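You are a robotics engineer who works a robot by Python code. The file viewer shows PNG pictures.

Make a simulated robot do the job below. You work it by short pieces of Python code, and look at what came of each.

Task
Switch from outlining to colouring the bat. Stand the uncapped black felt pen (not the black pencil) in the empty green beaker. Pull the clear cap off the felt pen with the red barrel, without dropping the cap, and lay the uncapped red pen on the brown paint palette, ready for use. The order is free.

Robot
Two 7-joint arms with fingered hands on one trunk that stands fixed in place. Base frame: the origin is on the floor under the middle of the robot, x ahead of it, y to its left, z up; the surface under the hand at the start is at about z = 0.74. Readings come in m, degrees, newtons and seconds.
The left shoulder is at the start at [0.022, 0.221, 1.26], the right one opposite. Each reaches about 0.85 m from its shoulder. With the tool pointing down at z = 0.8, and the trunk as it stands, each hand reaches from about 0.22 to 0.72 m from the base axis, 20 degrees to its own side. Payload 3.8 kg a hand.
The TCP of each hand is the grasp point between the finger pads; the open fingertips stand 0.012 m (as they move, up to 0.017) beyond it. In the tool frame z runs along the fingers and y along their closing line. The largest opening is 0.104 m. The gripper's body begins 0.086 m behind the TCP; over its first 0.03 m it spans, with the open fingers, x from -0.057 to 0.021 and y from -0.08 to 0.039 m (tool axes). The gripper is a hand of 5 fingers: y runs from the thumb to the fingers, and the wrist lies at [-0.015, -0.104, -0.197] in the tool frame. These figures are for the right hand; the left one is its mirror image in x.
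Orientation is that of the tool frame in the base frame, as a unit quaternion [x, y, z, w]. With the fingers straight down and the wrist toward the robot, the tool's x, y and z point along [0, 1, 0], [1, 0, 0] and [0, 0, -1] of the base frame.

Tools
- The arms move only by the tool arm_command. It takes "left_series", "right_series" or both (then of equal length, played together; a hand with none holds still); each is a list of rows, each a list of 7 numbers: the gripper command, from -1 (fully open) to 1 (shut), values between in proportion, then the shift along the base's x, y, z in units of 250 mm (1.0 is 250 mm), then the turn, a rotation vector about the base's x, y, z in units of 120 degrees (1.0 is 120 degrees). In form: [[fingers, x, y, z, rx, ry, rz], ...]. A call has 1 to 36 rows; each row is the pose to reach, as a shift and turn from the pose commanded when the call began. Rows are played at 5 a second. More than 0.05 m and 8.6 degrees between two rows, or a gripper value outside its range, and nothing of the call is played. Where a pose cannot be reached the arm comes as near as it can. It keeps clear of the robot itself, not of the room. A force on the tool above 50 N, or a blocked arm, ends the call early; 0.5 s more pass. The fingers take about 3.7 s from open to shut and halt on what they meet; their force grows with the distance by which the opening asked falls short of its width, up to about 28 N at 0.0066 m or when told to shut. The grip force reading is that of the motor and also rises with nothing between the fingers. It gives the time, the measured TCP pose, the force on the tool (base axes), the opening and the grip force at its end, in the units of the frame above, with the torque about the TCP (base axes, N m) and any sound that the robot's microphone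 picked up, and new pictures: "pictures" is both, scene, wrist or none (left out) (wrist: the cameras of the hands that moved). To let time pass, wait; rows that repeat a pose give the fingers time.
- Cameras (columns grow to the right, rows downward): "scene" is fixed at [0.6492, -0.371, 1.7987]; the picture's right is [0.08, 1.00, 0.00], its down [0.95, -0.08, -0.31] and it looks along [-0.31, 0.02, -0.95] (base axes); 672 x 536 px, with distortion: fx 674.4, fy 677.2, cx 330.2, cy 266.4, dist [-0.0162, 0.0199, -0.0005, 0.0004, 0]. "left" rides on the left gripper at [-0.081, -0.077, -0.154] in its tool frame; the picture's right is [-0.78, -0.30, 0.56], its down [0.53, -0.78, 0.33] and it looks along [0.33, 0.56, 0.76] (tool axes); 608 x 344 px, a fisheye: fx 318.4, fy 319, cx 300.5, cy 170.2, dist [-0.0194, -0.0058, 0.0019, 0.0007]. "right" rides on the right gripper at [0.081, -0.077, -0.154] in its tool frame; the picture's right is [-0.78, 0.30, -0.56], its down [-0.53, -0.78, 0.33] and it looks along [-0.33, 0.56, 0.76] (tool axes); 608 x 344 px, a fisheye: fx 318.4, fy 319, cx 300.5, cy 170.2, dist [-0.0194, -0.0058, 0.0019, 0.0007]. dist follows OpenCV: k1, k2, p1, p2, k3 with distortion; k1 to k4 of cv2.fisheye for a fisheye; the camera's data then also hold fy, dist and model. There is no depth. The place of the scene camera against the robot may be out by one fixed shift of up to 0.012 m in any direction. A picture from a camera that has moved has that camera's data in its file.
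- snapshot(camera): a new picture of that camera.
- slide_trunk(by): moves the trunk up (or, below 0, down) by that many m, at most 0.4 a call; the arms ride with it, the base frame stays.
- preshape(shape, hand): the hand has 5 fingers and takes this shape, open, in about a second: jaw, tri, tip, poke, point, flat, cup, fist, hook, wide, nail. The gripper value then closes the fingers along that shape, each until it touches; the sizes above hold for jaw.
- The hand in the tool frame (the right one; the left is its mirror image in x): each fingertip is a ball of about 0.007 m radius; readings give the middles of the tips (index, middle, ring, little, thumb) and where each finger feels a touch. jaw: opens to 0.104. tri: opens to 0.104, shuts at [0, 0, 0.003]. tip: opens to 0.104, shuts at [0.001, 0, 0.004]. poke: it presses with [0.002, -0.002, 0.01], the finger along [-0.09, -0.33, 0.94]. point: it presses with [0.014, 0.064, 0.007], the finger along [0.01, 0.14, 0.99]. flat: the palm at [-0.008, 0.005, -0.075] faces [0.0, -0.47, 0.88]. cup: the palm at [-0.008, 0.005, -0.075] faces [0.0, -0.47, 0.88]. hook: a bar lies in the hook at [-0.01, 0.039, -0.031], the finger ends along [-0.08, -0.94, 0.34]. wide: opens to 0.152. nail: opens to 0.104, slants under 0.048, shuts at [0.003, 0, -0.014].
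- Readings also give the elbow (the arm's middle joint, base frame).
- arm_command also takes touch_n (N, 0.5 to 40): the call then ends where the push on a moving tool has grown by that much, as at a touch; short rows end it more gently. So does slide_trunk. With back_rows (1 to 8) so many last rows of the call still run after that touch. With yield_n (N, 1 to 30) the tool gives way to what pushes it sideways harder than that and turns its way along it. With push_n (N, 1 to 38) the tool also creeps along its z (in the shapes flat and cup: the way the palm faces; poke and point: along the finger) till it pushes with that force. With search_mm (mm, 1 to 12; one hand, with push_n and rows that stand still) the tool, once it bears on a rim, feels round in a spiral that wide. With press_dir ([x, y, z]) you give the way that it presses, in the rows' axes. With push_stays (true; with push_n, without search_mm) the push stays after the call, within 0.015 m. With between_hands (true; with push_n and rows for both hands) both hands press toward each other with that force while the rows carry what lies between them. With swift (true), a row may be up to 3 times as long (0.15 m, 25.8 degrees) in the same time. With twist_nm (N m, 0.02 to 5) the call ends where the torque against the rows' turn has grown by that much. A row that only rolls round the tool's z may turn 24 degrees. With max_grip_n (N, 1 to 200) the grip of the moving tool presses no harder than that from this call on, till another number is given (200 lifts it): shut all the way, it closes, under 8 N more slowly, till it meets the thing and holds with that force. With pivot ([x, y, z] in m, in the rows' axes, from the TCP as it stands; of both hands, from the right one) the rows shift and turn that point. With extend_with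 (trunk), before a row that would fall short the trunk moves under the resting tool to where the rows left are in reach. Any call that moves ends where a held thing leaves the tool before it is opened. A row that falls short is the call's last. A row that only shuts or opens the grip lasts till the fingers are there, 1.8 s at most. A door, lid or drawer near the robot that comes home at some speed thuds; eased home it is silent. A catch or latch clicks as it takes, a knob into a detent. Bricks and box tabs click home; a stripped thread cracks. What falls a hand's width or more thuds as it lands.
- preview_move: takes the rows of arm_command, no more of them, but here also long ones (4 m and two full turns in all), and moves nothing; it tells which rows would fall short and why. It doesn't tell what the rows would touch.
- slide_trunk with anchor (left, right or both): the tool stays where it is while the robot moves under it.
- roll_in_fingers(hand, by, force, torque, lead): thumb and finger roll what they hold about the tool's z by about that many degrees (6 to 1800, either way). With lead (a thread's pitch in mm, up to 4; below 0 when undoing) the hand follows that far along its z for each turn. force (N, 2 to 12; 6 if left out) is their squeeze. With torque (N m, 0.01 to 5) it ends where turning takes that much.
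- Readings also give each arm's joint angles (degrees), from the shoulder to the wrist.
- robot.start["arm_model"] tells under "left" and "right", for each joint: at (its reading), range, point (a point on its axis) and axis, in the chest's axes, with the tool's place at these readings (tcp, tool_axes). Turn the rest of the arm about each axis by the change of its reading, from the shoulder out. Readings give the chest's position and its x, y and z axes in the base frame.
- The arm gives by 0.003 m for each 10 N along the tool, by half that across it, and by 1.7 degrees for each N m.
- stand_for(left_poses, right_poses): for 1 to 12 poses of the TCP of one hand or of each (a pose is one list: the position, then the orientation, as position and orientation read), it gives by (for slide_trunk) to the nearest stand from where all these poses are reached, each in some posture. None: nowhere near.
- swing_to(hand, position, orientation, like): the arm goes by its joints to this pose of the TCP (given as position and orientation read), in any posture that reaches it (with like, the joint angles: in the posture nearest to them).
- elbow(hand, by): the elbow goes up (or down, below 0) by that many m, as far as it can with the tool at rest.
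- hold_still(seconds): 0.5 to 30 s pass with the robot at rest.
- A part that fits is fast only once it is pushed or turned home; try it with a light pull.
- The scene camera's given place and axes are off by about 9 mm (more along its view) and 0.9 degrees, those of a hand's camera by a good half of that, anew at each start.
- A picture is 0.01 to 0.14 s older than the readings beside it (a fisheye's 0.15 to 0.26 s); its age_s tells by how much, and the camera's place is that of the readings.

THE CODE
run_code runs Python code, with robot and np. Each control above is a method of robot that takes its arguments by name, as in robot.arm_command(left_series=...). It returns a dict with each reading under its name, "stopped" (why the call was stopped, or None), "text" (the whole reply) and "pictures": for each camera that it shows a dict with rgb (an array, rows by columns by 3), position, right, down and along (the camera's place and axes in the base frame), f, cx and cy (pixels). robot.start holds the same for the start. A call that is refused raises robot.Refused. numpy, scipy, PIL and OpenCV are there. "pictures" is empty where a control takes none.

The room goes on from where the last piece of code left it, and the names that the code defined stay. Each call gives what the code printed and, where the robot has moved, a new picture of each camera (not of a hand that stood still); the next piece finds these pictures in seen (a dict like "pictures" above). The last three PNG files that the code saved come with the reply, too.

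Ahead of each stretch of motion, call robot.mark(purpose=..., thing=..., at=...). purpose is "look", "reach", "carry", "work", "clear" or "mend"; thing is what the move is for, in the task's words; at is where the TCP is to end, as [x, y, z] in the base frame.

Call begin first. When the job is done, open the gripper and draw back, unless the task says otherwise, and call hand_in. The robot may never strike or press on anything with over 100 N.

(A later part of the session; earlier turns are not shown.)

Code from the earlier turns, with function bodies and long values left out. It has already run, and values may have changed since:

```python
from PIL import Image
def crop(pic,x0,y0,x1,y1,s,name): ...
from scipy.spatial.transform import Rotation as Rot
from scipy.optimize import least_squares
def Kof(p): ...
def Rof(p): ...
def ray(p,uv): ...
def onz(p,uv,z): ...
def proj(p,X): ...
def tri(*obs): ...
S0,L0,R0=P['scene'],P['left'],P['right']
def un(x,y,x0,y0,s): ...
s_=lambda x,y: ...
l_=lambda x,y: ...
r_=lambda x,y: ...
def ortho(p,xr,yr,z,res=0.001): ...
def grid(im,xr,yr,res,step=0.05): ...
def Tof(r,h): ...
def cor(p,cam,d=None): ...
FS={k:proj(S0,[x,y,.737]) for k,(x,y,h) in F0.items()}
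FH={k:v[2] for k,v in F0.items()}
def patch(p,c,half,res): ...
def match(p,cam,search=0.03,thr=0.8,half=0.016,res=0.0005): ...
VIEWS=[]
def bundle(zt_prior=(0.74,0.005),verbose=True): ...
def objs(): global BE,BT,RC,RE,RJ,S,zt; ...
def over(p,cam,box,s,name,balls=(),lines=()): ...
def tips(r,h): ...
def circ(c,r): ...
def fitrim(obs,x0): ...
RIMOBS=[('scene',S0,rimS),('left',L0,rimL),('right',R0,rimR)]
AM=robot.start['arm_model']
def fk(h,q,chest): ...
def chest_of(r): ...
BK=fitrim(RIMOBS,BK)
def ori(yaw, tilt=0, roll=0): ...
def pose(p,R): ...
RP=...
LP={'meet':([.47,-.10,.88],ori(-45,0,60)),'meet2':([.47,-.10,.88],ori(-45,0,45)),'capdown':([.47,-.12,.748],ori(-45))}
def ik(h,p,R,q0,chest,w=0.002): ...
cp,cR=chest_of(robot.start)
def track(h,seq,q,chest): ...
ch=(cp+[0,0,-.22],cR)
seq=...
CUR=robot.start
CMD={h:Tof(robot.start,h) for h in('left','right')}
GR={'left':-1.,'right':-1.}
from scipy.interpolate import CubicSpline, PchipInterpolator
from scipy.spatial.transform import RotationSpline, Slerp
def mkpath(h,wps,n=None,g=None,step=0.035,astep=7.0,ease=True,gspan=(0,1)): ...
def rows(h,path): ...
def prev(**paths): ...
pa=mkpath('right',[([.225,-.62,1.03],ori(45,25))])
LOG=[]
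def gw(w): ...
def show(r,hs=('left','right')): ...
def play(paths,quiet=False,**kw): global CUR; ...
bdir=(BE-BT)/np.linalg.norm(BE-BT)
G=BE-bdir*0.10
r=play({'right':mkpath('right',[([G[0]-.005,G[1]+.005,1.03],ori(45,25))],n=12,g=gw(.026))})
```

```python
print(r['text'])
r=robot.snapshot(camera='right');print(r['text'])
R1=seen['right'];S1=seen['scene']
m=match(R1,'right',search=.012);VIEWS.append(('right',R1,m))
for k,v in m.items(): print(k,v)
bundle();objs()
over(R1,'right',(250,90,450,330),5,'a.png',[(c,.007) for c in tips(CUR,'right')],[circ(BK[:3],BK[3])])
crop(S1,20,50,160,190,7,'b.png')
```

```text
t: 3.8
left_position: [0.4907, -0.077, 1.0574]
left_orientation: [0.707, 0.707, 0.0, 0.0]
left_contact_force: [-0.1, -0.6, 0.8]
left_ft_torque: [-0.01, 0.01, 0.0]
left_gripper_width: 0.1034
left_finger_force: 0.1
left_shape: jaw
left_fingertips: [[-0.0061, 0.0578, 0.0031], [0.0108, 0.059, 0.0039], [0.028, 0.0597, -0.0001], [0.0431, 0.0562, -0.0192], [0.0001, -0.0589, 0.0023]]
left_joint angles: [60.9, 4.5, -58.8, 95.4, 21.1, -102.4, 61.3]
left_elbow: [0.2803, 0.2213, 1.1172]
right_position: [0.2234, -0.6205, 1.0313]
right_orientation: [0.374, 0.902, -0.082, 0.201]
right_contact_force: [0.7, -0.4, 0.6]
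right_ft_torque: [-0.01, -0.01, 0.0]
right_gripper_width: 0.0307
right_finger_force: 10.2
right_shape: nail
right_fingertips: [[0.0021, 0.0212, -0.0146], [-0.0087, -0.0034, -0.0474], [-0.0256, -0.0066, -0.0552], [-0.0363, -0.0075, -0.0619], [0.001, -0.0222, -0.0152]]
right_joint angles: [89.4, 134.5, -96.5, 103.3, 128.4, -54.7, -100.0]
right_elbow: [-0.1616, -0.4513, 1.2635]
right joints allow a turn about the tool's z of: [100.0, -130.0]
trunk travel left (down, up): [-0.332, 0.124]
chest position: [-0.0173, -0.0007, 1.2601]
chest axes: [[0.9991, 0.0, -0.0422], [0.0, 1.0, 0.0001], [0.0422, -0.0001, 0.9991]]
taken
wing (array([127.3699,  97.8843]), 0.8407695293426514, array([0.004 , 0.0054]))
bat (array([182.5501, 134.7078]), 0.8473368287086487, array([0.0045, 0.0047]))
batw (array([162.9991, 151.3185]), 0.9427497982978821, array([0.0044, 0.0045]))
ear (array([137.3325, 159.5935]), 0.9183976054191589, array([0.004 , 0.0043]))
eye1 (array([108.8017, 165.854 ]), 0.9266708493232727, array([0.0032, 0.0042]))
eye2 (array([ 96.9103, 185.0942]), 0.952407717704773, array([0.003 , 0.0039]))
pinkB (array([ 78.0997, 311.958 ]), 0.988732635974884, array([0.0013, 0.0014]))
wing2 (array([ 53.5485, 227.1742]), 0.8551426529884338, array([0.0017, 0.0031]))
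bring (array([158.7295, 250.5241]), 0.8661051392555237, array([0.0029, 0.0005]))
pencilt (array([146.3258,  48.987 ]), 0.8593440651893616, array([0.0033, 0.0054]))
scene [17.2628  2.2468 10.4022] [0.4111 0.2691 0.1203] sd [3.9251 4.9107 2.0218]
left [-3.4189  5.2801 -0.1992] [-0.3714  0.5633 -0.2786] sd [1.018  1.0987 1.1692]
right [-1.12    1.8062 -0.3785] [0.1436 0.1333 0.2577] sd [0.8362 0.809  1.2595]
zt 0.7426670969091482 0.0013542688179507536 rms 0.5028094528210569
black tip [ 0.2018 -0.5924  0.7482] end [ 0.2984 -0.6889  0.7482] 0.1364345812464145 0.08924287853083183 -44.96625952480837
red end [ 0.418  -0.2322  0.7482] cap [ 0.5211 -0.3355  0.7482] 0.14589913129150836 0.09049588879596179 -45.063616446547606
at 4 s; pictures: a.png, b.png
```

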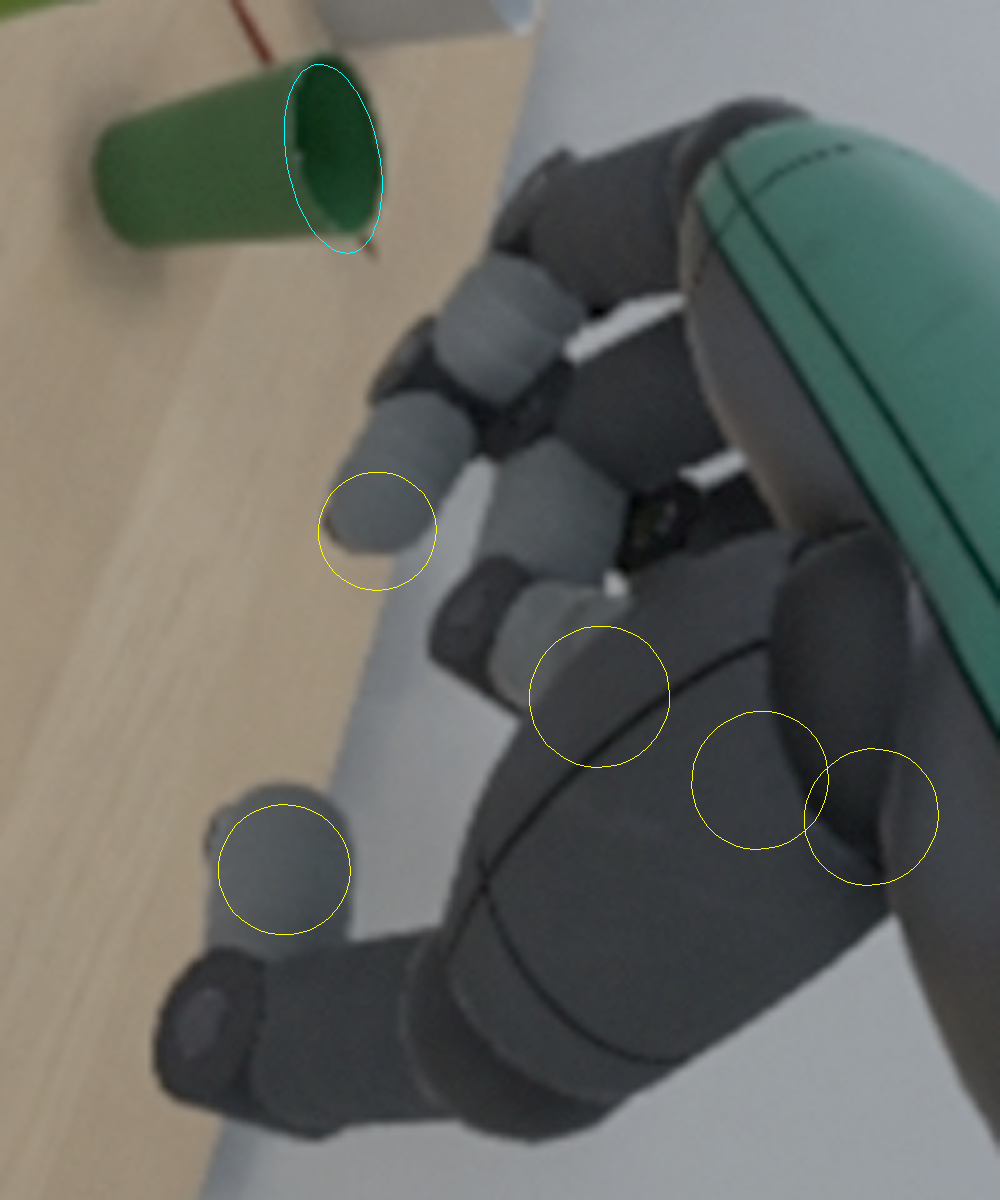

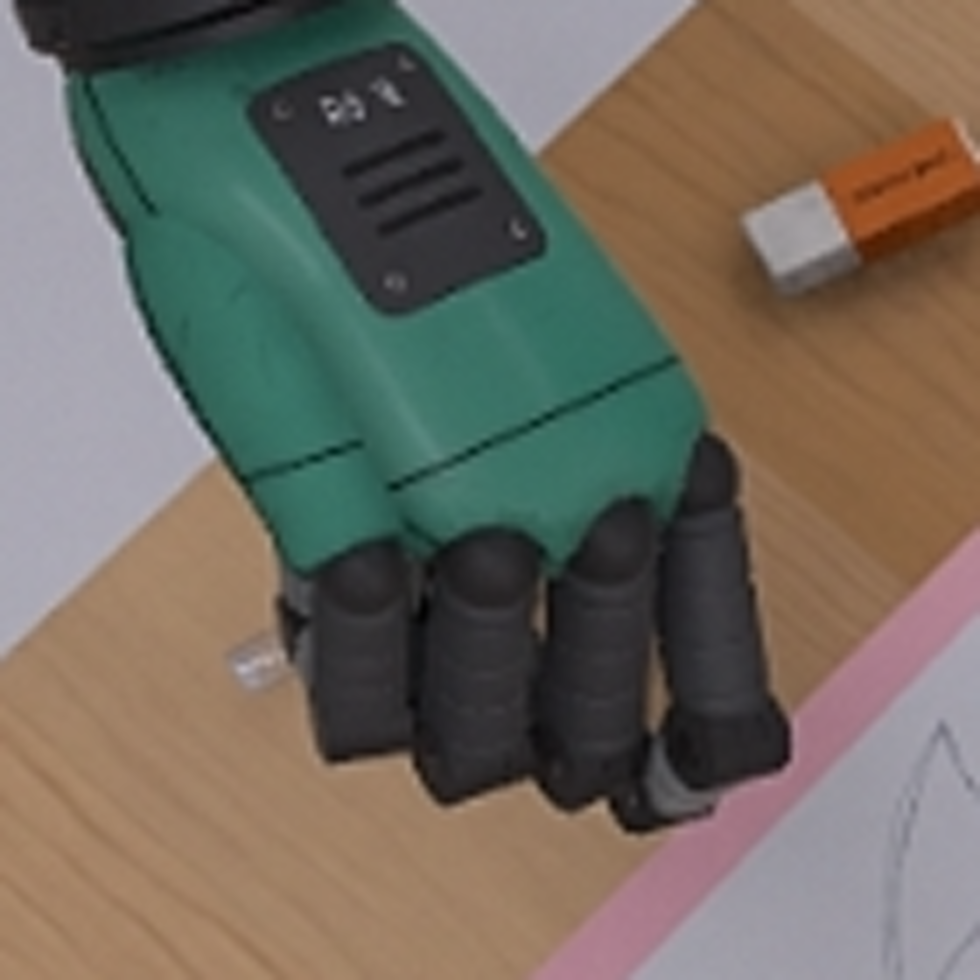

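```python
r=robot.slide_trunk(by=-0.24);CUR=r;show(r);print(r['chest axes'])
for h in CMD: CMD[h]=Tof(r,h)
```

```text
t 7.3 stopped None
  left_position [0.495, -0.078, 0.7731]
  left_orientation [0.706, 0.706, -0.03, -0.03]
  left_contact_force [-0.3, -1.2, -0.5]
  left_ft_torque [0.0, 0.0, 0.01]
  left_gripper_width 0.1034
  left_finger_force 0.1
  left_shape jaw
  left_fingertips [[-0.0061, 0.0578, 0.0031], [0.0108, 0.059, 0.0039], [0.028, 0.0597, -0.0001], [0.0431, 0.0562, -0.0192], [0.0001, -0.0589, 0.0023]]
  left_joint angles [58.9, -4.1, -49.8, 107.7, 2.9, -115.3, 51.2]
  left_elbow [0.3045, 0.1769, 0.7798]
  right_position [0.2229, -0.6204, 0.7914]
  right_orientation [0.376, 0.901, -0.082, 0.2]
  right_contact_force [0.1, -0.3, -1.4]
  right_ft_torque [0.02, -0.04, 0.03]
  right_gripper_width 0.027
  right_finger_force 0.1
  right_shape nail
  right_fingertips [[0.0021, 0.0194, -0.0137], [-0.0087, -0.0034, -0.0474], [-0.0256, -0.0066, -0.0552], [-0.0363, -0.0084, -0.0626], [0.0022, -0.0211, -0.0158]]
  right_joint angles [93.6, 146.9, -92.6, 105.5, 144.4, -58.1, -114.7]
  right_elbow [-0.1144, -0.404, 1.0532]
  trunk travel left (down, up) [-0.092, 0.364]
  chest position [0.0677, -0.0, 1.004]
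[[0.9411, 0.0, -0.3381], [0.0001, 1.0, 0.0004], [0.3381, -0.0004, 0.9411]]
at 7 s; pictures: scene, right, left
```

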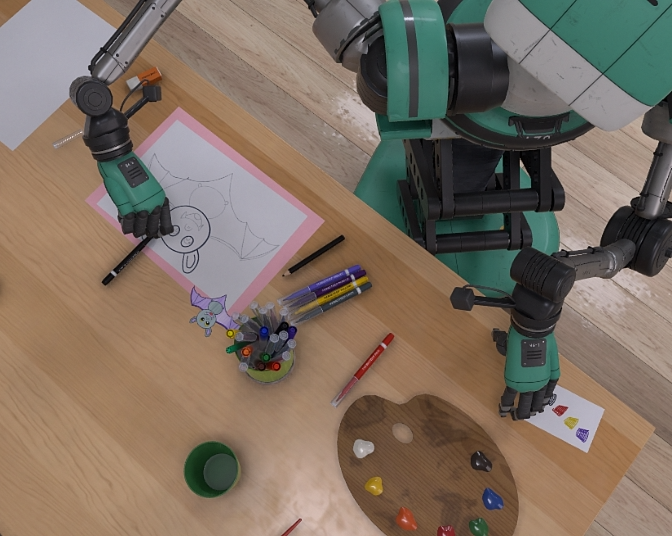

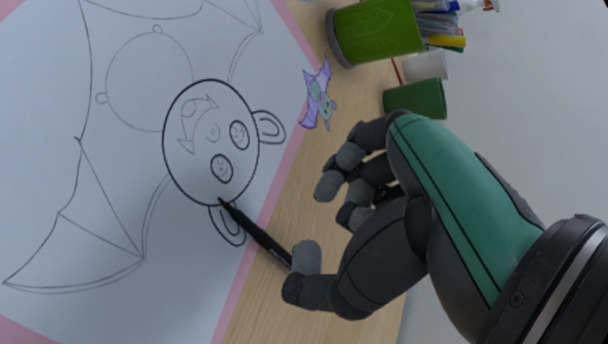

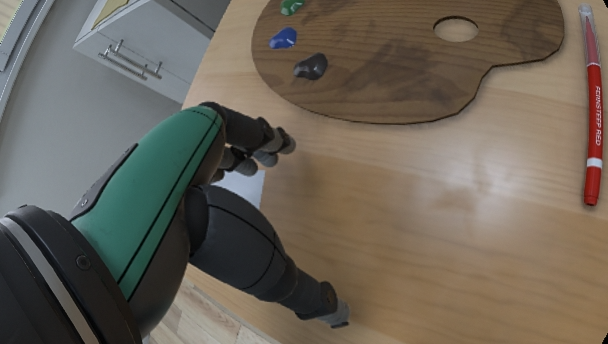

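```python
R2,L2,S2=seen['right'],seen['left'],seen['scene']
for k,(x,y,h) in {'nose':(0.208,-0.578,0),'neck':(0.175,-0.60,0),'wing4':(0.122,-0.577,0),'palE':(0.535,-0.325,.003)}.items():
    FS[k]=proj(S0,[x,y,.737]);FH[k]=h
VIEWS.clear()
for cam,p in (('left',L0),('right',R0),('right',R1),('right',R2),('left',L2)):
    m=match(p,cam,search=.008,thr=.8);VIEWS.append((cam,p,m));print(cam,{k:(v[2]*1000).round(1).tolist() for k,v in m.items()})
bundle();objs()
RIMOBS.append(('right',R1,[un(x,y,250,90,5) for x,y in [(325,52),(297,130),(352,234),(384,160)]]))
BK=fitrim(RIMOBS,BK)
over(R2,'right',(180,60,460,330),4,'a.png',[(c,.007) for c in tips(CUR,'right')],[circ(BK[:3],BK[3]),np.linspace(BT,BE,20)])
xr=(0.16,0.32);yr=(-0.71,-0.55)
Image.fromarray(np.hstack([grid(ortho(cor(p,c),xr,yr,zt+.0055,.00033),xr,yr,.00033,.02) for p,c in((S0,'scene'),(R1,'right'),(R2,'right'))])).save('b.png')
xr=(0.39,0.55);yr=(-0.37,-0.21)
Image.fromarray(np.hstack([grid(ortho(cor(p,c),xr,yr,zt+.0055,.00033),xr,yr,.00033,.02) for p,c in((S0,'scene'),(R0,'right'),(L2,'left'))])).save('c.png')
```

```text
left {'cardA': [-0.1, 0.1], 'cardB': [0.3, -0.1], 'cardC': [0.3, 0.1], 'cardD': [0.1, 0.0], 'cardK': [0.0, -0.0], 'cardR': [0.0, -0.0], 'hole': [-0.5, 0.2], 'notch': [-0.6, 0.8], 'rring': [0.5, -1.0], 'white': [-0.4, 0.2], 'yellow': [-0.4, 0.2], 'brush': [-0.0, -0.0], 'palE': [0.3, -0.7]}
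right {'cardA': [0.0, 0.1], 'cardB': [0.4, -0.2], 'cardK': [0.2, 0.0], 'cardR': [0.2, 0.0], 'hole': [-1.9, -0.0], 'notch': [-2.0, -1.1], 'pinkA': [0.1, -0.5], 'wing': [0.5, 0.3], 'bat': [0.1, 0.7], 'white': [-1.9, 0.1], 'yellow': [-2.6, 0.3], 'pencil': [-0.6, -1.0], 'pencilt': [0.1, -1.9], 'brush': [-2.5, 1.9], 'palE': [-1.0, -1.0]}
right {'wing': [0.3, 0.5], 'bat': [0.0, 0.2], 'batw': [0.4, 0.3], 'ear': [0.5, 0.1], 'eye1': [0.1, 0.2], 'eye2': [0.1, 0.1], 'pinkB': [-0.4, -0.3], 'wing2': [-0.3, -0.1], 'bring': [-0.8, -2.2], 'pencilt': [-0.7, 0.0], 'nose': [0.1, 0.3], 'neck': [-0.5, 0.4], 'wing4': [-0.6, 0.1], 'palE': [-0.9, -2.4]}
right {'bat': [-4.8, -2.7], 'batw': [-4.0, -2.5], 'ear': [-3.6, -2.4], 'eye1': [-3.1, -2.5], 'eye2': [-2.7, -2.3], 'nose': [-2.7, -2.4]}
left {'notch': [-5.6, 4.2], 'palE': [-3.1, 3.3]}
scene [17.7277  2.2548  7.7767] [ 0.4994  0.2118 -0.2413] sd [4.0262 4.6829 1.3966]
left [-3.0208  1.9161 -1.2228] [-1.2349  0.4715 -0.2005] sd [0.7151 0.7273 0.9459]
right [-1.451   1.4858 -2.6706] [ 0.0457  0.0353 -0.2392] sd [0.6255 0.7611 1.2552]
zt 0.7395058169507898 0.0007444520073341028 rms 0.6694146833869604
black tip [ 0.2001 -0.595   0.745 ] end [ 0.2979 -0.6913  0.745 ] 0.13722710802926558 0.0897541118448828 -44.555484392710575
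red end [ 0.4152 -0.2314  0.745 ] cap [ 0.5196 -0.3346  0.745 ] 0.1467866605681241 0.09105539332197604 -44.69430579484315
[ 0.6033 -0.5077  0.8408  0.0361] 0.003129512035303497
at 7 s; pictures: a.png, b.png, c.png
```

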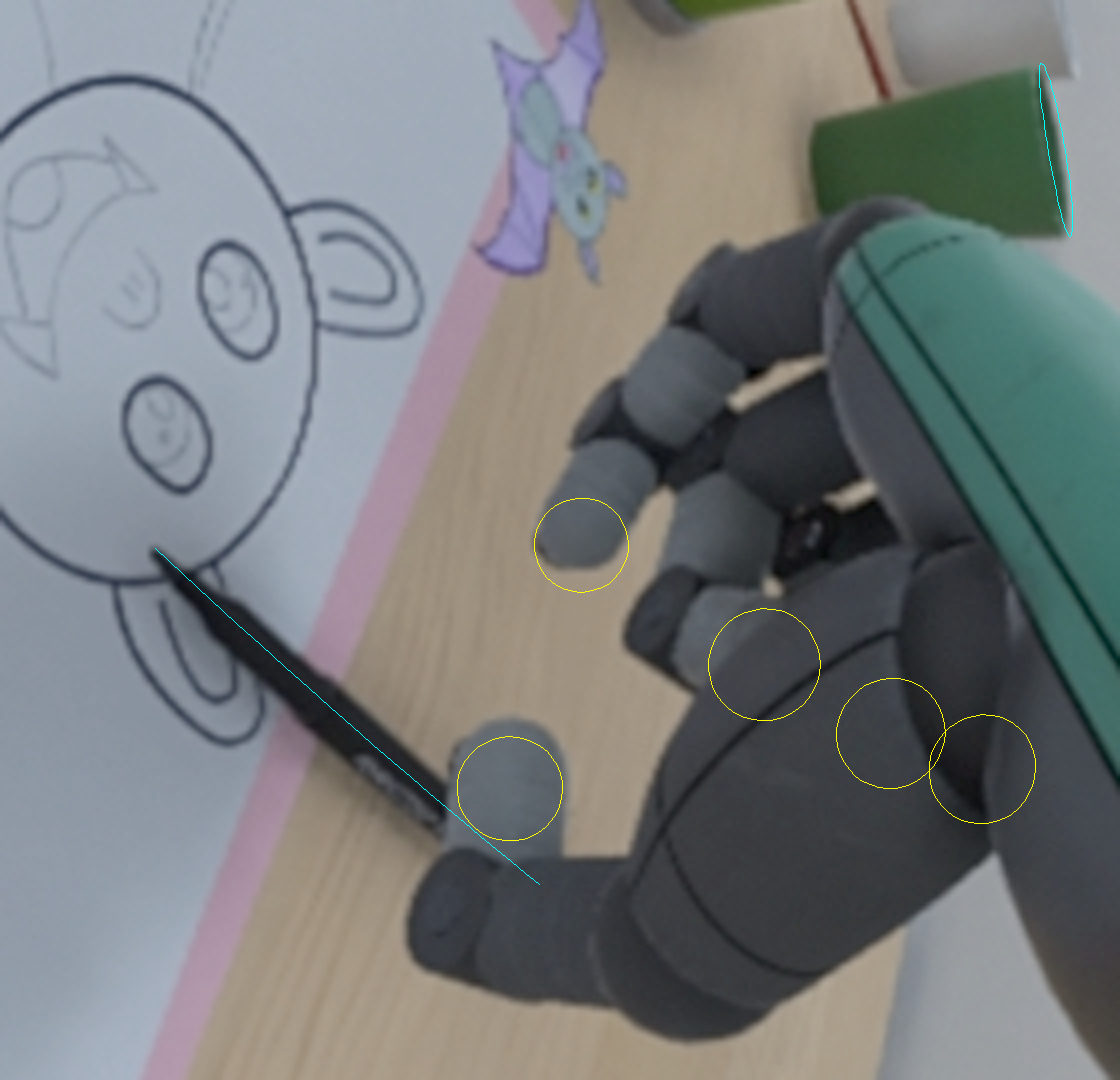

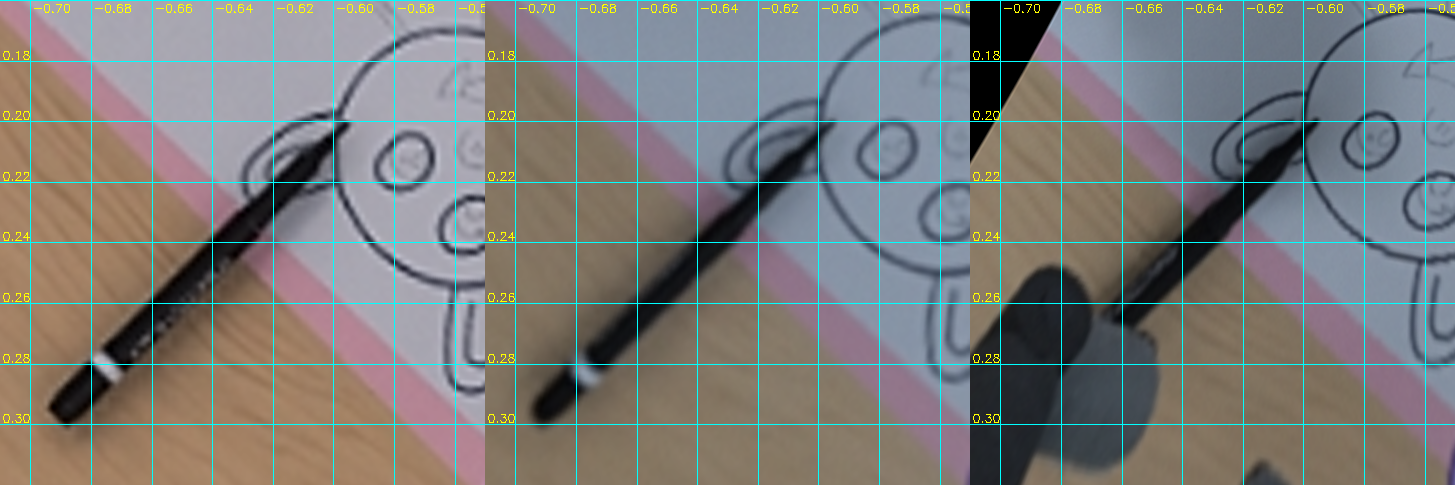

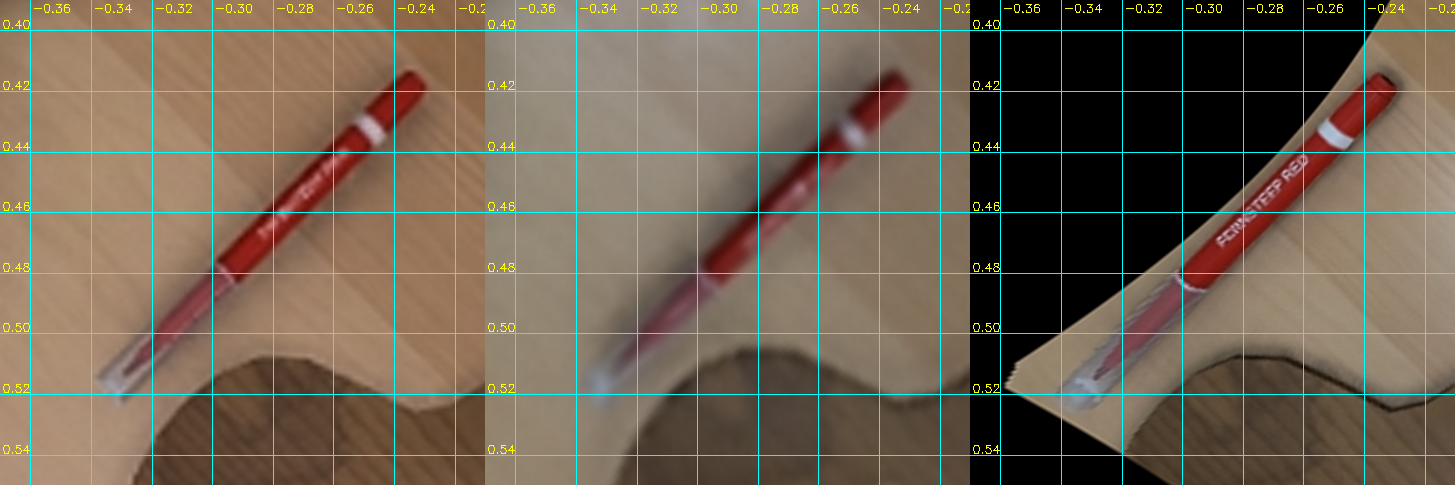

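```python
ch=chest_of(CUR)
bdir=(BE-BT)/np.linalg.norm(BE-BT); G=BE-bdir*0.102+[-.0004,-.0004,0]
PN=np.array([.0025,-.0005,-.0145]); RB=ori(45.4,22)
def tcp_for(pt,R,off): return np.array(pt,float)-R@off
gb=tcp_for([G[0],G[1],zt+.008],RB,PN);print(gb)
seq=[('b',(gb,RB)),('up',([.3,-.65,.9],ori(30,10))),('above',([.6,-.52,.98],ori(-30,-65))),('ins',RP['ins-30']),('up',([.58,-.5,.97],ori(-45,-55))),('hov',([.46,-.276,.85],ori(-135))),('red',([.46,-.276,.74],ori(-135))),('meet',([.505,-.19,.88],ori(-75))),('pal',([.62,-.19,.75],ori(-75)))]
track('right',seq,np.array(CUR['right_joint angles']),ch)
track('left',[('pre',([.55,0,.86],ori(-75,0,60))),('meet',([.57,-.17,.88],ori(-75,0,60))),('pull',([.60,-.16,.88],ori(-75,0,60))),('capdown',([.49,-.09,.75],ori(-60,0,5)))],np.array(CUR['left_joint angles']),ch)
pl=mkpath('left',[([.51,-.06,.82],ori(-15,0,15)),([.55,0,.86],ori(-75,0,60))]);print(len(pl));prev(left=pl)
prev(right=mkpath('right',[(gb+[0,0,.008],RB)]))
```

```text
[ 0.2307 -0.6252  0.735 ]
b [ 100.  141. -100.  101.  139.  -57. -114.] err 0.0000 elbow [-0.1  -0.43  1.02] wrist [ 0.11 -0.66  0.92] ang 3.0
up [ 91. 128. -68.  89. 133. -74. -73.] err 0.0000 elbow [-0.04 -0.47  1.05] wrist [ 0.2  -0.69  1.1 ] ang 20.0
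above [ 89.  95. -61.  79. 141. -45.  19.] err 0.0000 elbow [ 0.11 -0.51  1.  ] wrist [ 0.42 -0.63  1.05] ang 93.0
ins [ 113.   94. -104.   79.  164.  -35.   -7.] err 0.0001 elbow [ 0.11 -0.51  0.98] wrist [ 0.42 -0.63  0.92] ang 0.0
up [110. 103. -77. 102.  97. -40.  62.] err 0.0000 elbow [ 0.07 -0.51  1.  ] wrist [ 0.39 -0.55  1.07] ang 18.0
hov [ 161.   34. -147.  104.  126. -102.  172.] err 0.0112 elbow [ 0.28 -0.37  1.17] wrist [ 0.53 -0.2   1.05] ang 102.0
red [ 146.   34. -147.  101.  120.  -92.  172.] err 0.0252 elbow [ 0.32 -0.37  1.12] wrist [ 0.54 -0.21  0.94] ang 0.0
meet [ 154.   35. -124.  114.   98. -101.  140.] err 0.0149 elbow [ 0.3  -0.37  1.16] wrist [ 0.46 -0.09  1.08] ang 60.0
pal [ 129.   24. -124.   87.   82.  -91.  133.] err 0.0000 elbow [ 0.37 -0.32  1.07] wrist [ 0.58 -0.09  0.95] ang 0.0
pre [ 39.  22. -16. 106. 107. -53. -61.] err 0.0000 elbow [0.22 0.33 0.74] wrist [0.51 0.22 0.87] ang 96.0
meet [ 53.   5. -34.  94.  90. -40. -54.] err 0.0000 elbow [0.29 0.23 0.76] wrist [0.53 0.05 0.89] ang 0.0
pull [ 56.   4. -32.  87.  95. -42. -59.] err 0.0000 elbow [0.3  0.23 0.77] wrist [0.56 0.06 0.89] ang 0.0
capdown [ 61.  17. -50. 112.  44. -79.   6.] err 0.0000 elbow [0.31 0.28 0.79] wrist [0.44 0.02 0.94] ang 57.0
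17
every row is in reach
left fingertips at the last pose, as now bent (base frame): [[0.554, -0.031, 0.907], [0.57, -0.028, 0.908], [0.586, -0.021, 0.91], [0.596, 0.0, 0.917], [0.544, 0.028, 0.806]]
every row is in reach
right fingertips at the last pose, as now bent (base frame): [[0.24, -0.605, 0.754], [0.222, -0.621, 0.789], [0.228, -0.631, 0.802], [0.233, -0.638, 0.813], [0.211, -0.634, 0.755]]
at 7 s; pictures: scene
```

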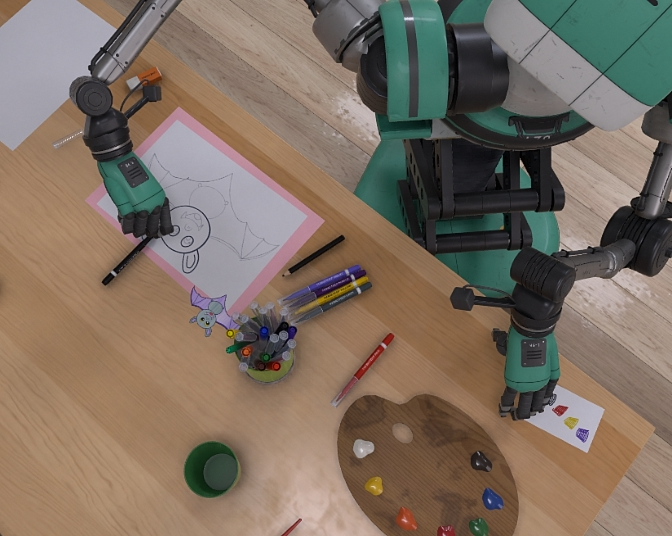

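```python
def allik(h,p,R,chest,N=60,seed=0):
    rng=np.random.default_rng(seed);lo,hi=np.array(AM[h]['range']).T;out=[]
    def f(q):
        t,Rr,_=fk(h,q,chest);return np.r_[(t-p)*100,Rot.from_matrix(Rr@R.T).as_rotvec()*20]
    for i in range(N):
        s=least_squares(f,lo+(hi-lo)*rng.uniform(.05,.95,7),bounds=(lo,hi),max_nfev=40)
        if np.linalg.norm(s.fun)<.02: out.append(s.x)
    out.sort(key=lambda q:(q[5]>0,q[0]))
    for q in out: print(q.round(0),'margin',np.min(np.minimum(q-lo,hi-q)).round(),'elbow',fk(h,q,chest)[2][3].round(2))
    return out
o=allik('right',np.array([.46,-.276,.745]),ori(-135),ch)
print('hover');o=allik('right',np.array([.46,-.276,.81]),ori(-135),ch,40)
print(robot.stand_for(left_poses=[pose([.447,-.263,.748],ori(45))])['text'])
```

```text
[ -53.  131.   61.  106.  102. -109. -172.] margin 0.0 elbow [ 0.31 -0.42  1.04]
[ 122.   50. -113.  106.  100. -112. -171.] margin 1.0 elbow [ 0.31 -0.43  1.02]
[-40. 138.  44. 106. -69.  99.   5.] margin 9.0 elbow [ 0.32 -0.4   1.09]
[-31. 147.  32. 106. -61.  90.   1.] margin 0.0 elbow [ 0.32 -0.37  1.13]
[ 118.   51. -108.  106.  -82.  114.    9.] margin 1.0 elbow [ 0.31 -0.43  1.01]
[ 119.   51. -109.  106.  -82.  114.    9.] margin 1.0 elbow [ 0.31 -0.43  1.01]
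[ 133.   46. -127.  106.  -74.  104.    7.] margin 11.0 elbow [ 0.31 -0.42  1.06]
hover
[-44. 131.  61. 107. -72. 114.   7.] margin 1.0 elbow [ 0.3  -0.43  1.07]
[-22. 147.  31. 107. -56.  96.  -3.] margin 0.0 elbow [ 0.29 -0.37  1.16]
[ 135.   49. -118.  107.  -72.  115.    7.] margin 0.0 elbow [ 0.3  -0.43  1.07]
by: None
at 7 s; pictures: scene
```

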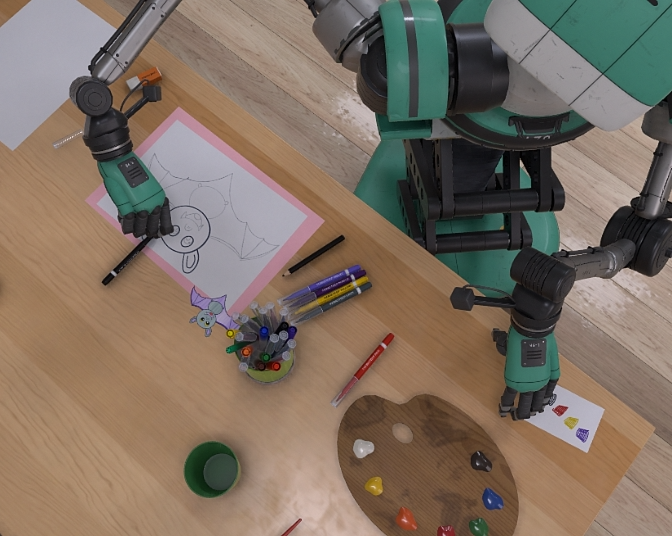

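```python
from scipy.optimize import minimize
def best(h,p,R,q0,chest):
    lo,hi=np.array(AM[h]['range']).T
    def eq(x):
        t,Rr,_=fk(h,x[:7]*50,chest);return np.r_[(t-p)*5,Rot.from_matrix(Rr@R.T).as_rotvec()]
    s=minimize(lambda x:-x[7],np.r_[np.array(q0)/50,0],constraints=[{'type':'eq','fun':eq},{'type':'ineq','fun':lambda x:np.r_[x[:7]-lo/50-x[7],hi/50-x[:7]-x[7]]}],method='SLSQP')
    return (s.x[:7]*50).round(0),round(s.x[7]*50,1),round(np.abs(eq(s.x)).max(),4)
q0=[140,38,-138,101,115,-95,175]
for tilt in(-25,-15,0,15,25):
    for roll in(-10,0,10):
        print(tilt,roll,best('right',np.array([.46,-.276,.745]),ori(-134.7,tilt,roll),q0,ch))
def chest_at(f): return cp+f*(ch[0]-cp),Rot.from_euler('y',-2.4+f*22.2,degrees=True).as_matrix()
for f in(.5,.6,.75,.9,1.2):
    print(f,best('right',np.array([.46,-.276,.745]),ori(-134.7),q0,chest_at(f)),best('right',np.array([.62,-.19,.75]),ori(-60),q0,chest_at(f)))
```

```text
-25 -10 (array([ 167.,   -6., -171.,  123.,  133.,  -48.,  196.]), np.float64(-23.6), np.float64(0.0))
-25 0 (array([ 162.,   -7., -168.,  117.,  134.,  -60.,  193.]), np.float64(-21.4), np.float64(0.0))
-25 10 (array([ 156.,   -8., -167.,  110.,  133.,  -72.,  192.]), np.float64(-19.7), np.float64(0.0))
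-15 -10 (array([ 165.,   14., -166.,  120.,  124.,  -61.,  191.]), np.float64(-18.6), np.float64(0.0))
-15 0 (array([ 159.,   10., -163.,  113.,  127.,  -71.,  188.]), np.float64(-16.2), np.float64(0.0))
-15 10 (array([ 153.,    6., -161.,  106.,  129.,  -81.,  186.]), np.float64(-14.4), np.float64(0.0))
0 -10 (array([ 157.,   37., -154.,  113.,  118.,  -79.,  179.]), np.float64(-7.4), np.float64(0.0))
0 0 (array([ 152.,   28., -153.,  106.,  123.,  -85.,  178.]), np.float64(-6.3), np.float64(0.0))
0 10 (array([ 146.,   22., -152.,   99.,  126.,  -93.,  177.]), np.float64(-5.4), np.float64(0.0))
15 -10 (array([ 145.,   47., -142.,  103.,  119.,  -92.,  167.]), np.float64(5.3), np.float64(0.0))
15 0 (array([ 142.,   39., -142.,   97.,  123.,  -98.,  167.]), np.float64(4.6), np.float64(0.0))
15 10 (array([ 137.,   31., -143.,   89.,  126., -105.,  168.]), np.float64(4.2), np.float64(0.0))
25 -10 (array([ 137.,   50., -133.,   96.,  121.,  -99.,  158.]), np.float64(13.5), np.float64(0.0))
25 0 (array([ 135.,   41., -136.,   90.,  125., -104.,  160.]), np.float64(10.6), np.float64(0.0))
25 10 (array([ 133.,   32., -141.,   82.,  130., -109.,  159.]), np.float64(5.7), np.float64(0.0))
0.5 (array([ 116.,   21., -152.,   86.,  118.,  -77.,  177.]), np.float64(-4.6), np.float64(0.0)) (array([  93.,   24., -113.,   73.,   57.,  -81.,  121.]), np.float64(34.2), np.float64(0.0))
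0.6 (array([ 123.,   23., -152.,   91.,  119.,  -78.,  177.]), np.float64(-5.4), np.float64(0.0)) (array([ 100.,   26., -115.,   78.,   60.,  -83.,  122.]), np.float64(32.4), np.float64(0.0))
0.75 (array([ 134.,   25., -153.,   98.,  120.,  -80.,  178.]), np.float64(-6.1), np.float64(0.0)) (array([ 110.,   28., -117.,   86.,   64.,  -85.,  123.]), np.float64(30.1), np.float64(0.0))
0.9 (array([ 145.,   27., -153.,  103.,  122.,  -83.,  178.]), np.float64(-6.3), np.float64(0.0)) (array([ 121.,   30., -119.,   91.,   69.,  -87.,  123.]), np.float64(28.1), np.float64(0.0))
1.2 (array([ 165.,   31., -153.,  111.,  126.,  -91.,  178.]), np.float64(-5.8), np.float64(0.0)) (array([ 142.,   32., -122.,   99.,   79.,  -90.,  122.]), np.float64(25.0), np.float64(0.0))
at 7 s; pictures: none, as the robot has not moved
```

```python
seq=[('b',(gb,RB)),('up',([.3,-.65,.9],ori(30,10))),('above',([.6,-.52,.98],ori(-30,-65))),('ins',RP['ins-30']),('up',([.58,-.5,.99],ori(-20,-50))),('over',([.5,-.33,.98],ori(25,0))),('hov',([.46,-.276,.85],ori(45,20))),('red',([.46,-.276,.74],ori(45,20))),('red0',([.45,-.266,.745],ori(45,0))),('meet',([.50,-.19,.83],ori(90,20))),('pal',([.62,-.19,.75],ori(90,20))),('pal0',([.60,-.19,.75],ori(90,0)))]
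track('right',seq,np.array(CUR['right_joint angles']),ch)
track('left',[('pre',([.555,-.03,.85],ori(-90,0,30))),('meet',([.555,-.19,.83],ori(-90,0,30))),('pull',([.60,-.19,.83],ori(-90,0,30))),('capdown',([.52,-.09,.75],ori(-90,0,5)))],np.array(CUR['left_joint angles']),ch)
pl=mkpath('left',[([.51,-.065,.82],ori(-20,0,8)),([.555,-.02,.85],ori(-90,0,30))],astep=7.4);print(len(pl));prev(left=pl)
```

```text
b [ 100.  141. -100.  101.  139.  -57. -114.] err 0.0000 elbow [-0.1  -0.43  1.02] wrist [ 0.11 -0.66  0.92] ang 3.0
up [ 91. 128. -68.  89. 133. -74. -73.] err 0.0000 elbow [-0.04 -0.47  1.05] wrist [ 0.2  -0.69  1.1 ] ang 20.0
above [ 89.  95. -61.  79. 141. -45.  19.] err 0.0000 elbow [ 0.11 -0.51  1.  ] wrist [ 0.42 -0.63  1.05] ang 93.0
ins [ 113.   94. -104.   79.  164.  -35.   -7.] err 0.0001 elbow [ 0.11 -0.51  0.98] wrist [ 0.42 -0.63  0.92] ang 0.0
up [126.  90. -87.  77. 123. -63.  21.] err 0.0000 elbow [ 0.13 -0.51  1.  ] wrist [ 0.43 -0.62  1.11] ang 18.0
over [131.  85. -80. 112. 101. -81.   5.] err 0.0000 elbow [ 0.15 -0.51  1.01] wrist [ 0.41 -0.39  1.18] ang 66.0
hov [121.  98. -90. 141.  81. -61.  -5.] err 0.0000 elbow [ 0.09 -0.51  0.99] wrist [ 0.35 -0.31  1.04] ang 28.0
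red [ 109.   98. -103.  141.   58.  -45.    2.] err 0.0000 elbow [ 0.09 -0.51  0.98] wrist [ 0.35 -0.31  0.93] ang 0.0
red0 [ 110.   96. -100.  131.   92.  -47.  -13.] err 0.0000 elbow [ 0.1  -0.51  0.99] wrist [ 0.39 -0.35  0.94] ang 20.0
meet [116.  79. -91. 123. 111. -55. -57.] err 0.0000 elbow [ 0.19 -0.5   1.  ] wrist [ 0.45 -0.29  1.02] ang 49.0
pal [106.  59. -93.  93. 114. -50. -73.] err 0.0000 elbow [ 0.28 -0.46  0.98] wrist [ 0.57 -0.29  0.94] ang 0.0
pal0 [106.  50. -92.  79. 123. -69. -69.] err 0.0000 elbow [ 0.31 -0.43  0.98] wrist [ 0.62 -0.29  0.95] ang 20.0
pre [ 61.  13. -21.  93.  85. -84. -46.] err 0.0000 elbow [0.32 0.27 0.79] wrist [0.57 0.16 0.97] ang 95.0
meet [ 68.  -3. -36.  79.  75. -70. -44.] err 0.0000 elbow [0.34 0.19 0.81] wrist [ 0.57 -0.    0.95] ang 0.0
pull [ 76.  -4. -37.  64.  82. -68. -52.] err 0.0000 elbow [0.36 0.18 0.85] wrist [ 0.62 -0.    0.95] ang 0.0
capdown [ 69.  13. -49.  92.  71. -79. -33.] err 0.0000 elbow [0.34 0.27 0.82] wrist [0.54 0.03 0.94] ang 25.0
16
every row is in reach
left fingertips at the last pose, as now bent (base frame): [[0.55, -0.071, 0.875], [0.567, -0.072, 0.874], [0.584, -0.071, 0.878], [0.599, -0.059, 0.893], [0.556, 0.031, 0.817]]
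at 7 s; pictures: scene
```

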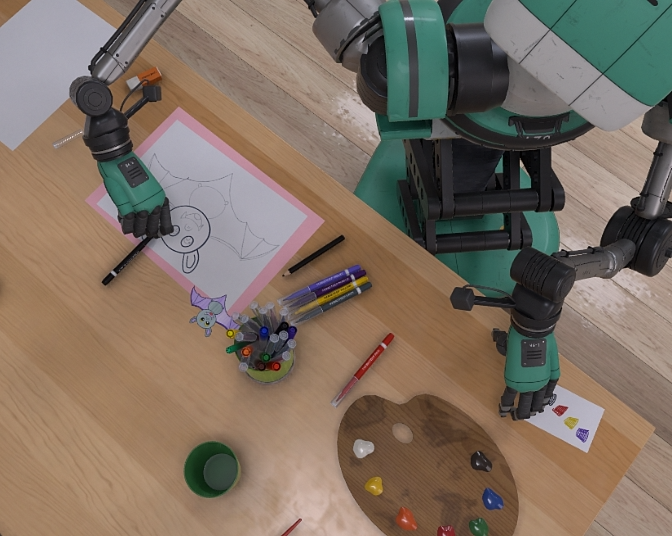

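```python
robot.mark(purpose='reach',thing='uncapped black felt pen',at=[float(v) for v in gb])
pr=mkpath('right',[(gb+[0,0,.03],RB),(gb+[0,0,.008],RB)],n=len(pl),g=gw(.021))
r=play({'left':pl,'right':pr})
```

```text
left err [ 0.0018  0.0007 -0.0018] 0.09
right err [-0.0001  0.0005 -0.0019] 0.13
t 10.8 stopped None
  left_position [0.5568, -0.0193, 0.8482]
  left_orientation [0.966, 0.0, 0.0, 0.258]
  left_contact_force [0.1, 0.2, 0.0]
  left_ft_torque [-0.01, -0.01, 0.0]
  left_gripper_width 0.1034
  left_finger_force 0.1
  left_shape jaw
  left_fingertips [[-0.0061, 0.0578, 0.0031], [0.0108, 0.059, 0.0039], [0.028, 0.0597, -0.0001], [0.0431, 0.0562, -0.0192], [0.0001, -0.0589, 0.0023]]
  left_joint angles [66.1, 24.2, -32.3, 93.5, 96.8, -73.9, -46.8]
  left_elbow [0.3216, 0.3282, 0.821]
  right_position [0.2306, -0.6247, 0.7411]
  right_orientation [0.372, 0.909, -0.073, 0.176]
  right_contact_force [-0.2, -0.7, 0.7]
  right_ft_torque [-0.01, -0.01, 0.0]
  right_gripper_width 0.0215
  right_finger_force 0.1
  right_shape nail
  right_fingertips [[0.0028, 0.0179, -0.014], [-0.0087, -0.0034, -0.0474], [-0.0256, -0.0066, -0.0552], [-0.0361, -0.0079, -0.0615], [0.0022, -0.0177, -0.0147]]
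  right_joint angles [95.4, 140.8, -99.1, 101.4, 142.7, -55.8, -116.0]
  right_elbow [-0.0976, -0.4287, 1.0365]
  left joints allow a turn about the tool's z of [130.0, -200.0]
  right joints allow a turn about the tool's z of [30.0, -110.0]
  trunk travel left (down, up) [-0.092, 0.364]
  chest position [0.0676, -0.0001, 1.004]
at 11 s; pictures: scene, right, left
```

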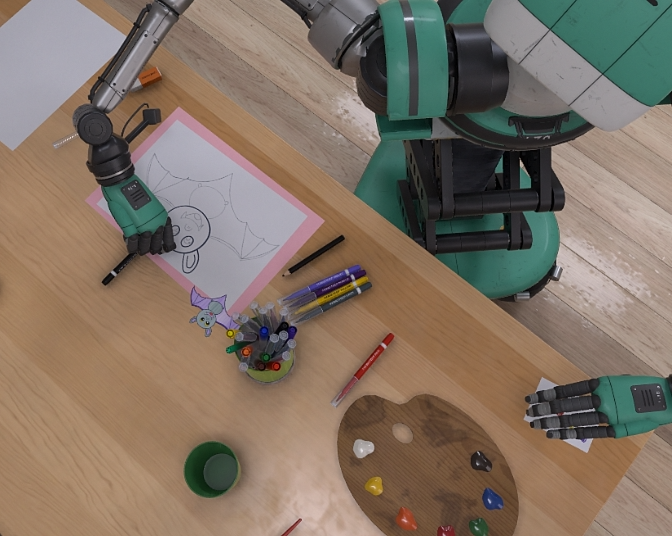

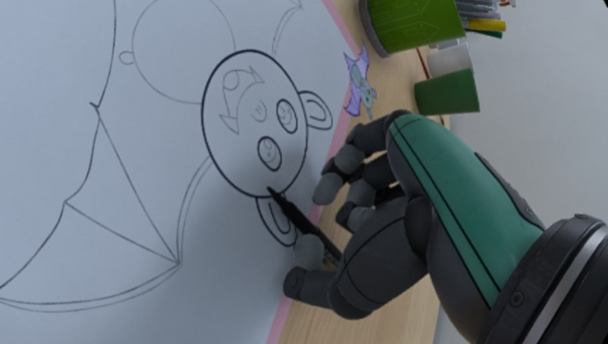

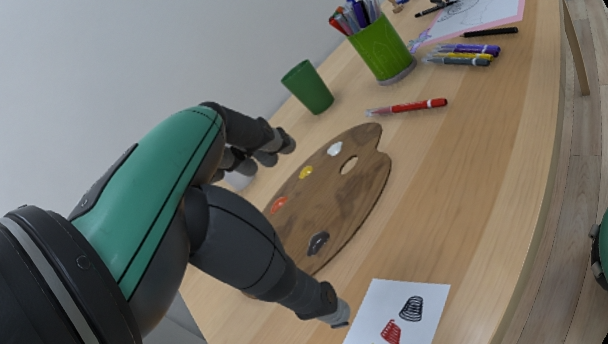

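```python
R3,L3=seen['right'],seen['left']
for cam,p in (('right',R3),('left',L3)):
    m=match(p,cam,search=.008,thr=.8);VIEWS.append((cam,p,m));print(cam,{k:(v[2]*1000).round(1).tolist() for k,v in m.items()})
bundle();objs()
T=tips(CUR,'right');print(T[[0,4]],T[[0,4]].mean(0))
bdir=(BE-BT)/np.linalg.norm(BE-BT);bn=np.cross([0,0,1],bdir)
print('along',(BE-T[[0,4]])@bdir,'across',(T[[0,4]]-BE)@bn)
over(R3,'right',(220,110,420,330),5,'a.png',[(c,.007) for c in T[[0,4]]],[np.linspace(BT,BE,20)])
```

```text
right {'bat': [-3.8, -1.0], 'batw': [-2.3, -0.5], 'ear': [-1.5, -0.4], 'eye1': [-0.9, -0.3], 'nose': [-0.6, -0.2], 'neck': [-0.6, 0.0]}
left {'cardA': [5.6, 1.5], 'cardB': [4.9, -0.1], 'cardK': [5.8, 0.7], 'notch': [-2.3, 7.3], 'white': [-4.2, 4.5], 'pencilt': [-4.0, 4.8], 'palE': [-2.0, 3.0]}
scene [14.4737  2.9563  3.938 ] [0.5584 0.464  0.0929] sd [3.9326 4.6174 1.2562]
left [ 0.9322  1.2381 -2.9492] [-1.0967 -0.2612 -0.3473] sd [0.7382 0.7234 0.7663]
right [-1.8614 -0.9038 -5.9626] [-0.2419  0.1584  0.0074] sd [0.5162 0.8207 1.1271]
zt 0.7404895172281479 0.0005416319040268893 rms 1.0932736312826943
black tip [ 0.1982 -0.5933  0.746 ] end [ 0.2956 -0.6904  0.746 ] 0.1375280125366263 0.08994193477266609 -44.89111168716372
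red end [ 0.4161 -0.2303  0.746 ] cap [ 0.5201 -0.3345  0.746 ] 0.14723441794709444 0.09134435089144909 -45.08144862649722
[[ 0.2376 -0.6064  0.753 ]
 [ 0.2128 -0.632   0.7539]] [ 0.2252 -0.6192  0.7535]
along [0.1004 0.0998] across [ 0.0185 -0.0171]
at 11 s; pictures: a.png
```

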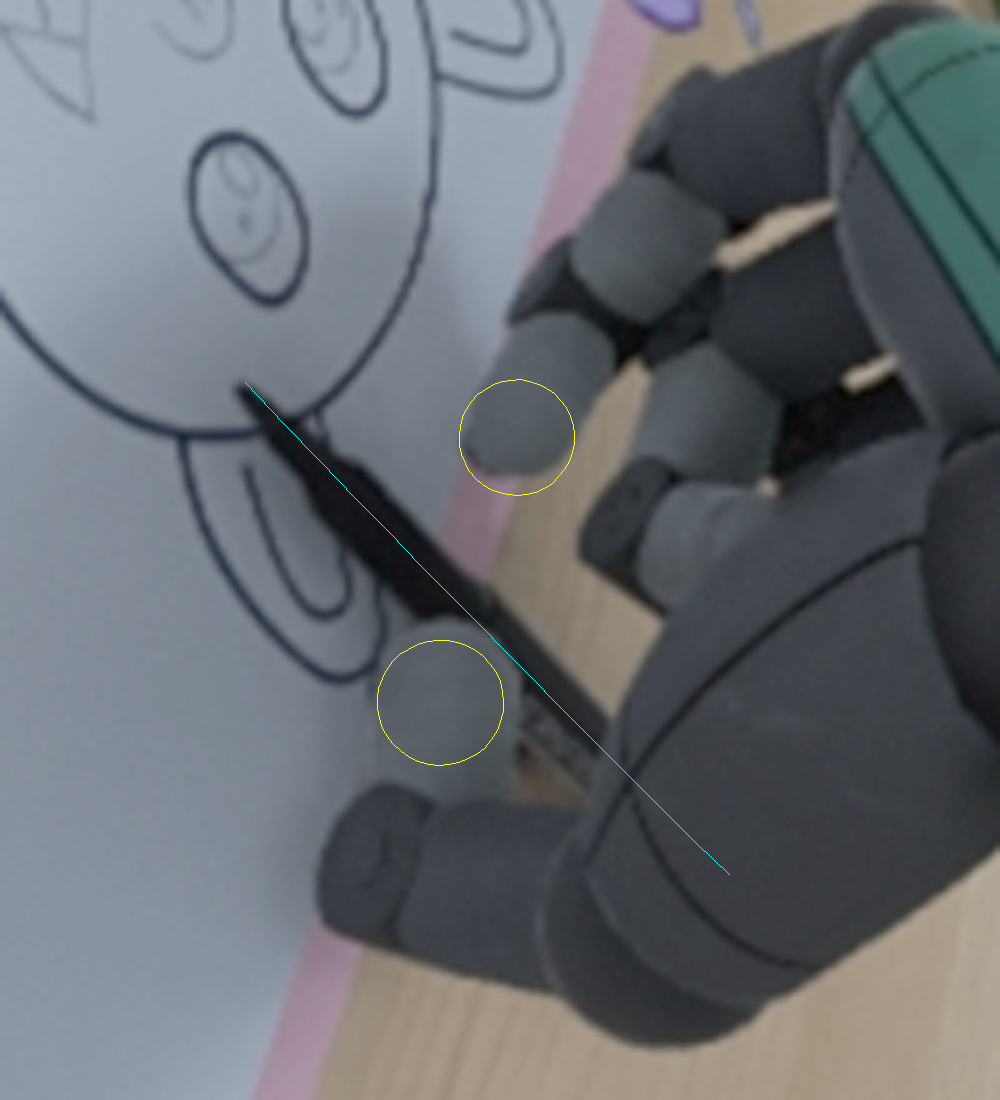

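```python
def line(h,p1,n,g=None,R=None):
    p0,R0_=CMD[h];g1=GR[h] if g is None else g;R1_=R0_ if R is None else R
    rv=Rot.from_matrix(R1_@R0_.T).as_rotvec()
    return [(GR[h]+(g1-GR[h])*s,p0+(np.array(p1)-p0)*s,Rot.from_rotvec(rv*s).as_matrix()@R0_) for s in np.arange(1,n+1)/n]
p1=CMD['right'][0]-.001*bn-.002*bdir
pr=[(GR['right'],p1+[0,0,-.003-.002*i],RB) for i in range(6)]
r=play({'right':pr},touch_n=2.5)
print(tips(r,'right')[[0,4]])
```

```text
right resync [0.0017 0.0009 0.0058] 0.12898264585900182
t 12.2 stopped stopped in row 5 (right hand): the force on the tool changed by as much as was asked; the commanded pose now lies on the row's line, as far along as the tool got
  right_position [0.2303, -0.6236, 0.7358]
  right_orientation [0.372, 0.909, -0.073, 0.176]
  right_contact_force [0.7, -0.2, 2.5]
  right_ft_torque [0.02, -0.03, -0.03]
  right_gripper_width 0.0207
  right_finger_force 0.0
  right_shape nail
  right_fingertips [[0.0028, 0.0179, -0.014], [-0.0087, -0.0034, -0.0474], [-0.0256, -0.0066, -0.0552], [-0.0361, -0.0079, -0.0615], [0.0022, -0.0177, -0.0147]]
  right_joint angles [95.9, 140.8, -100.2, 101.3, 142.5, -55.5, -116.5]
  right_elbow [-0.0975, -0.4253, 1.0344]
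  right joints allow a turn about the tool's z of [20.0, -110.0]
  trunk travel left (down, up) [-0.092, 0.364]
  chest position [0.0674, 0.0003, 1.004]
  stopped in row 5 (right hand) the force on the tool changed by as much as was asked; the commanded pose now lies on the row's line, as far along as the tool got
[[ 0.2373 -0.6053  0.7477]
 [ 0.2125 -0.6309  0.7486]]
at 12 s; pictures: scene, right
```

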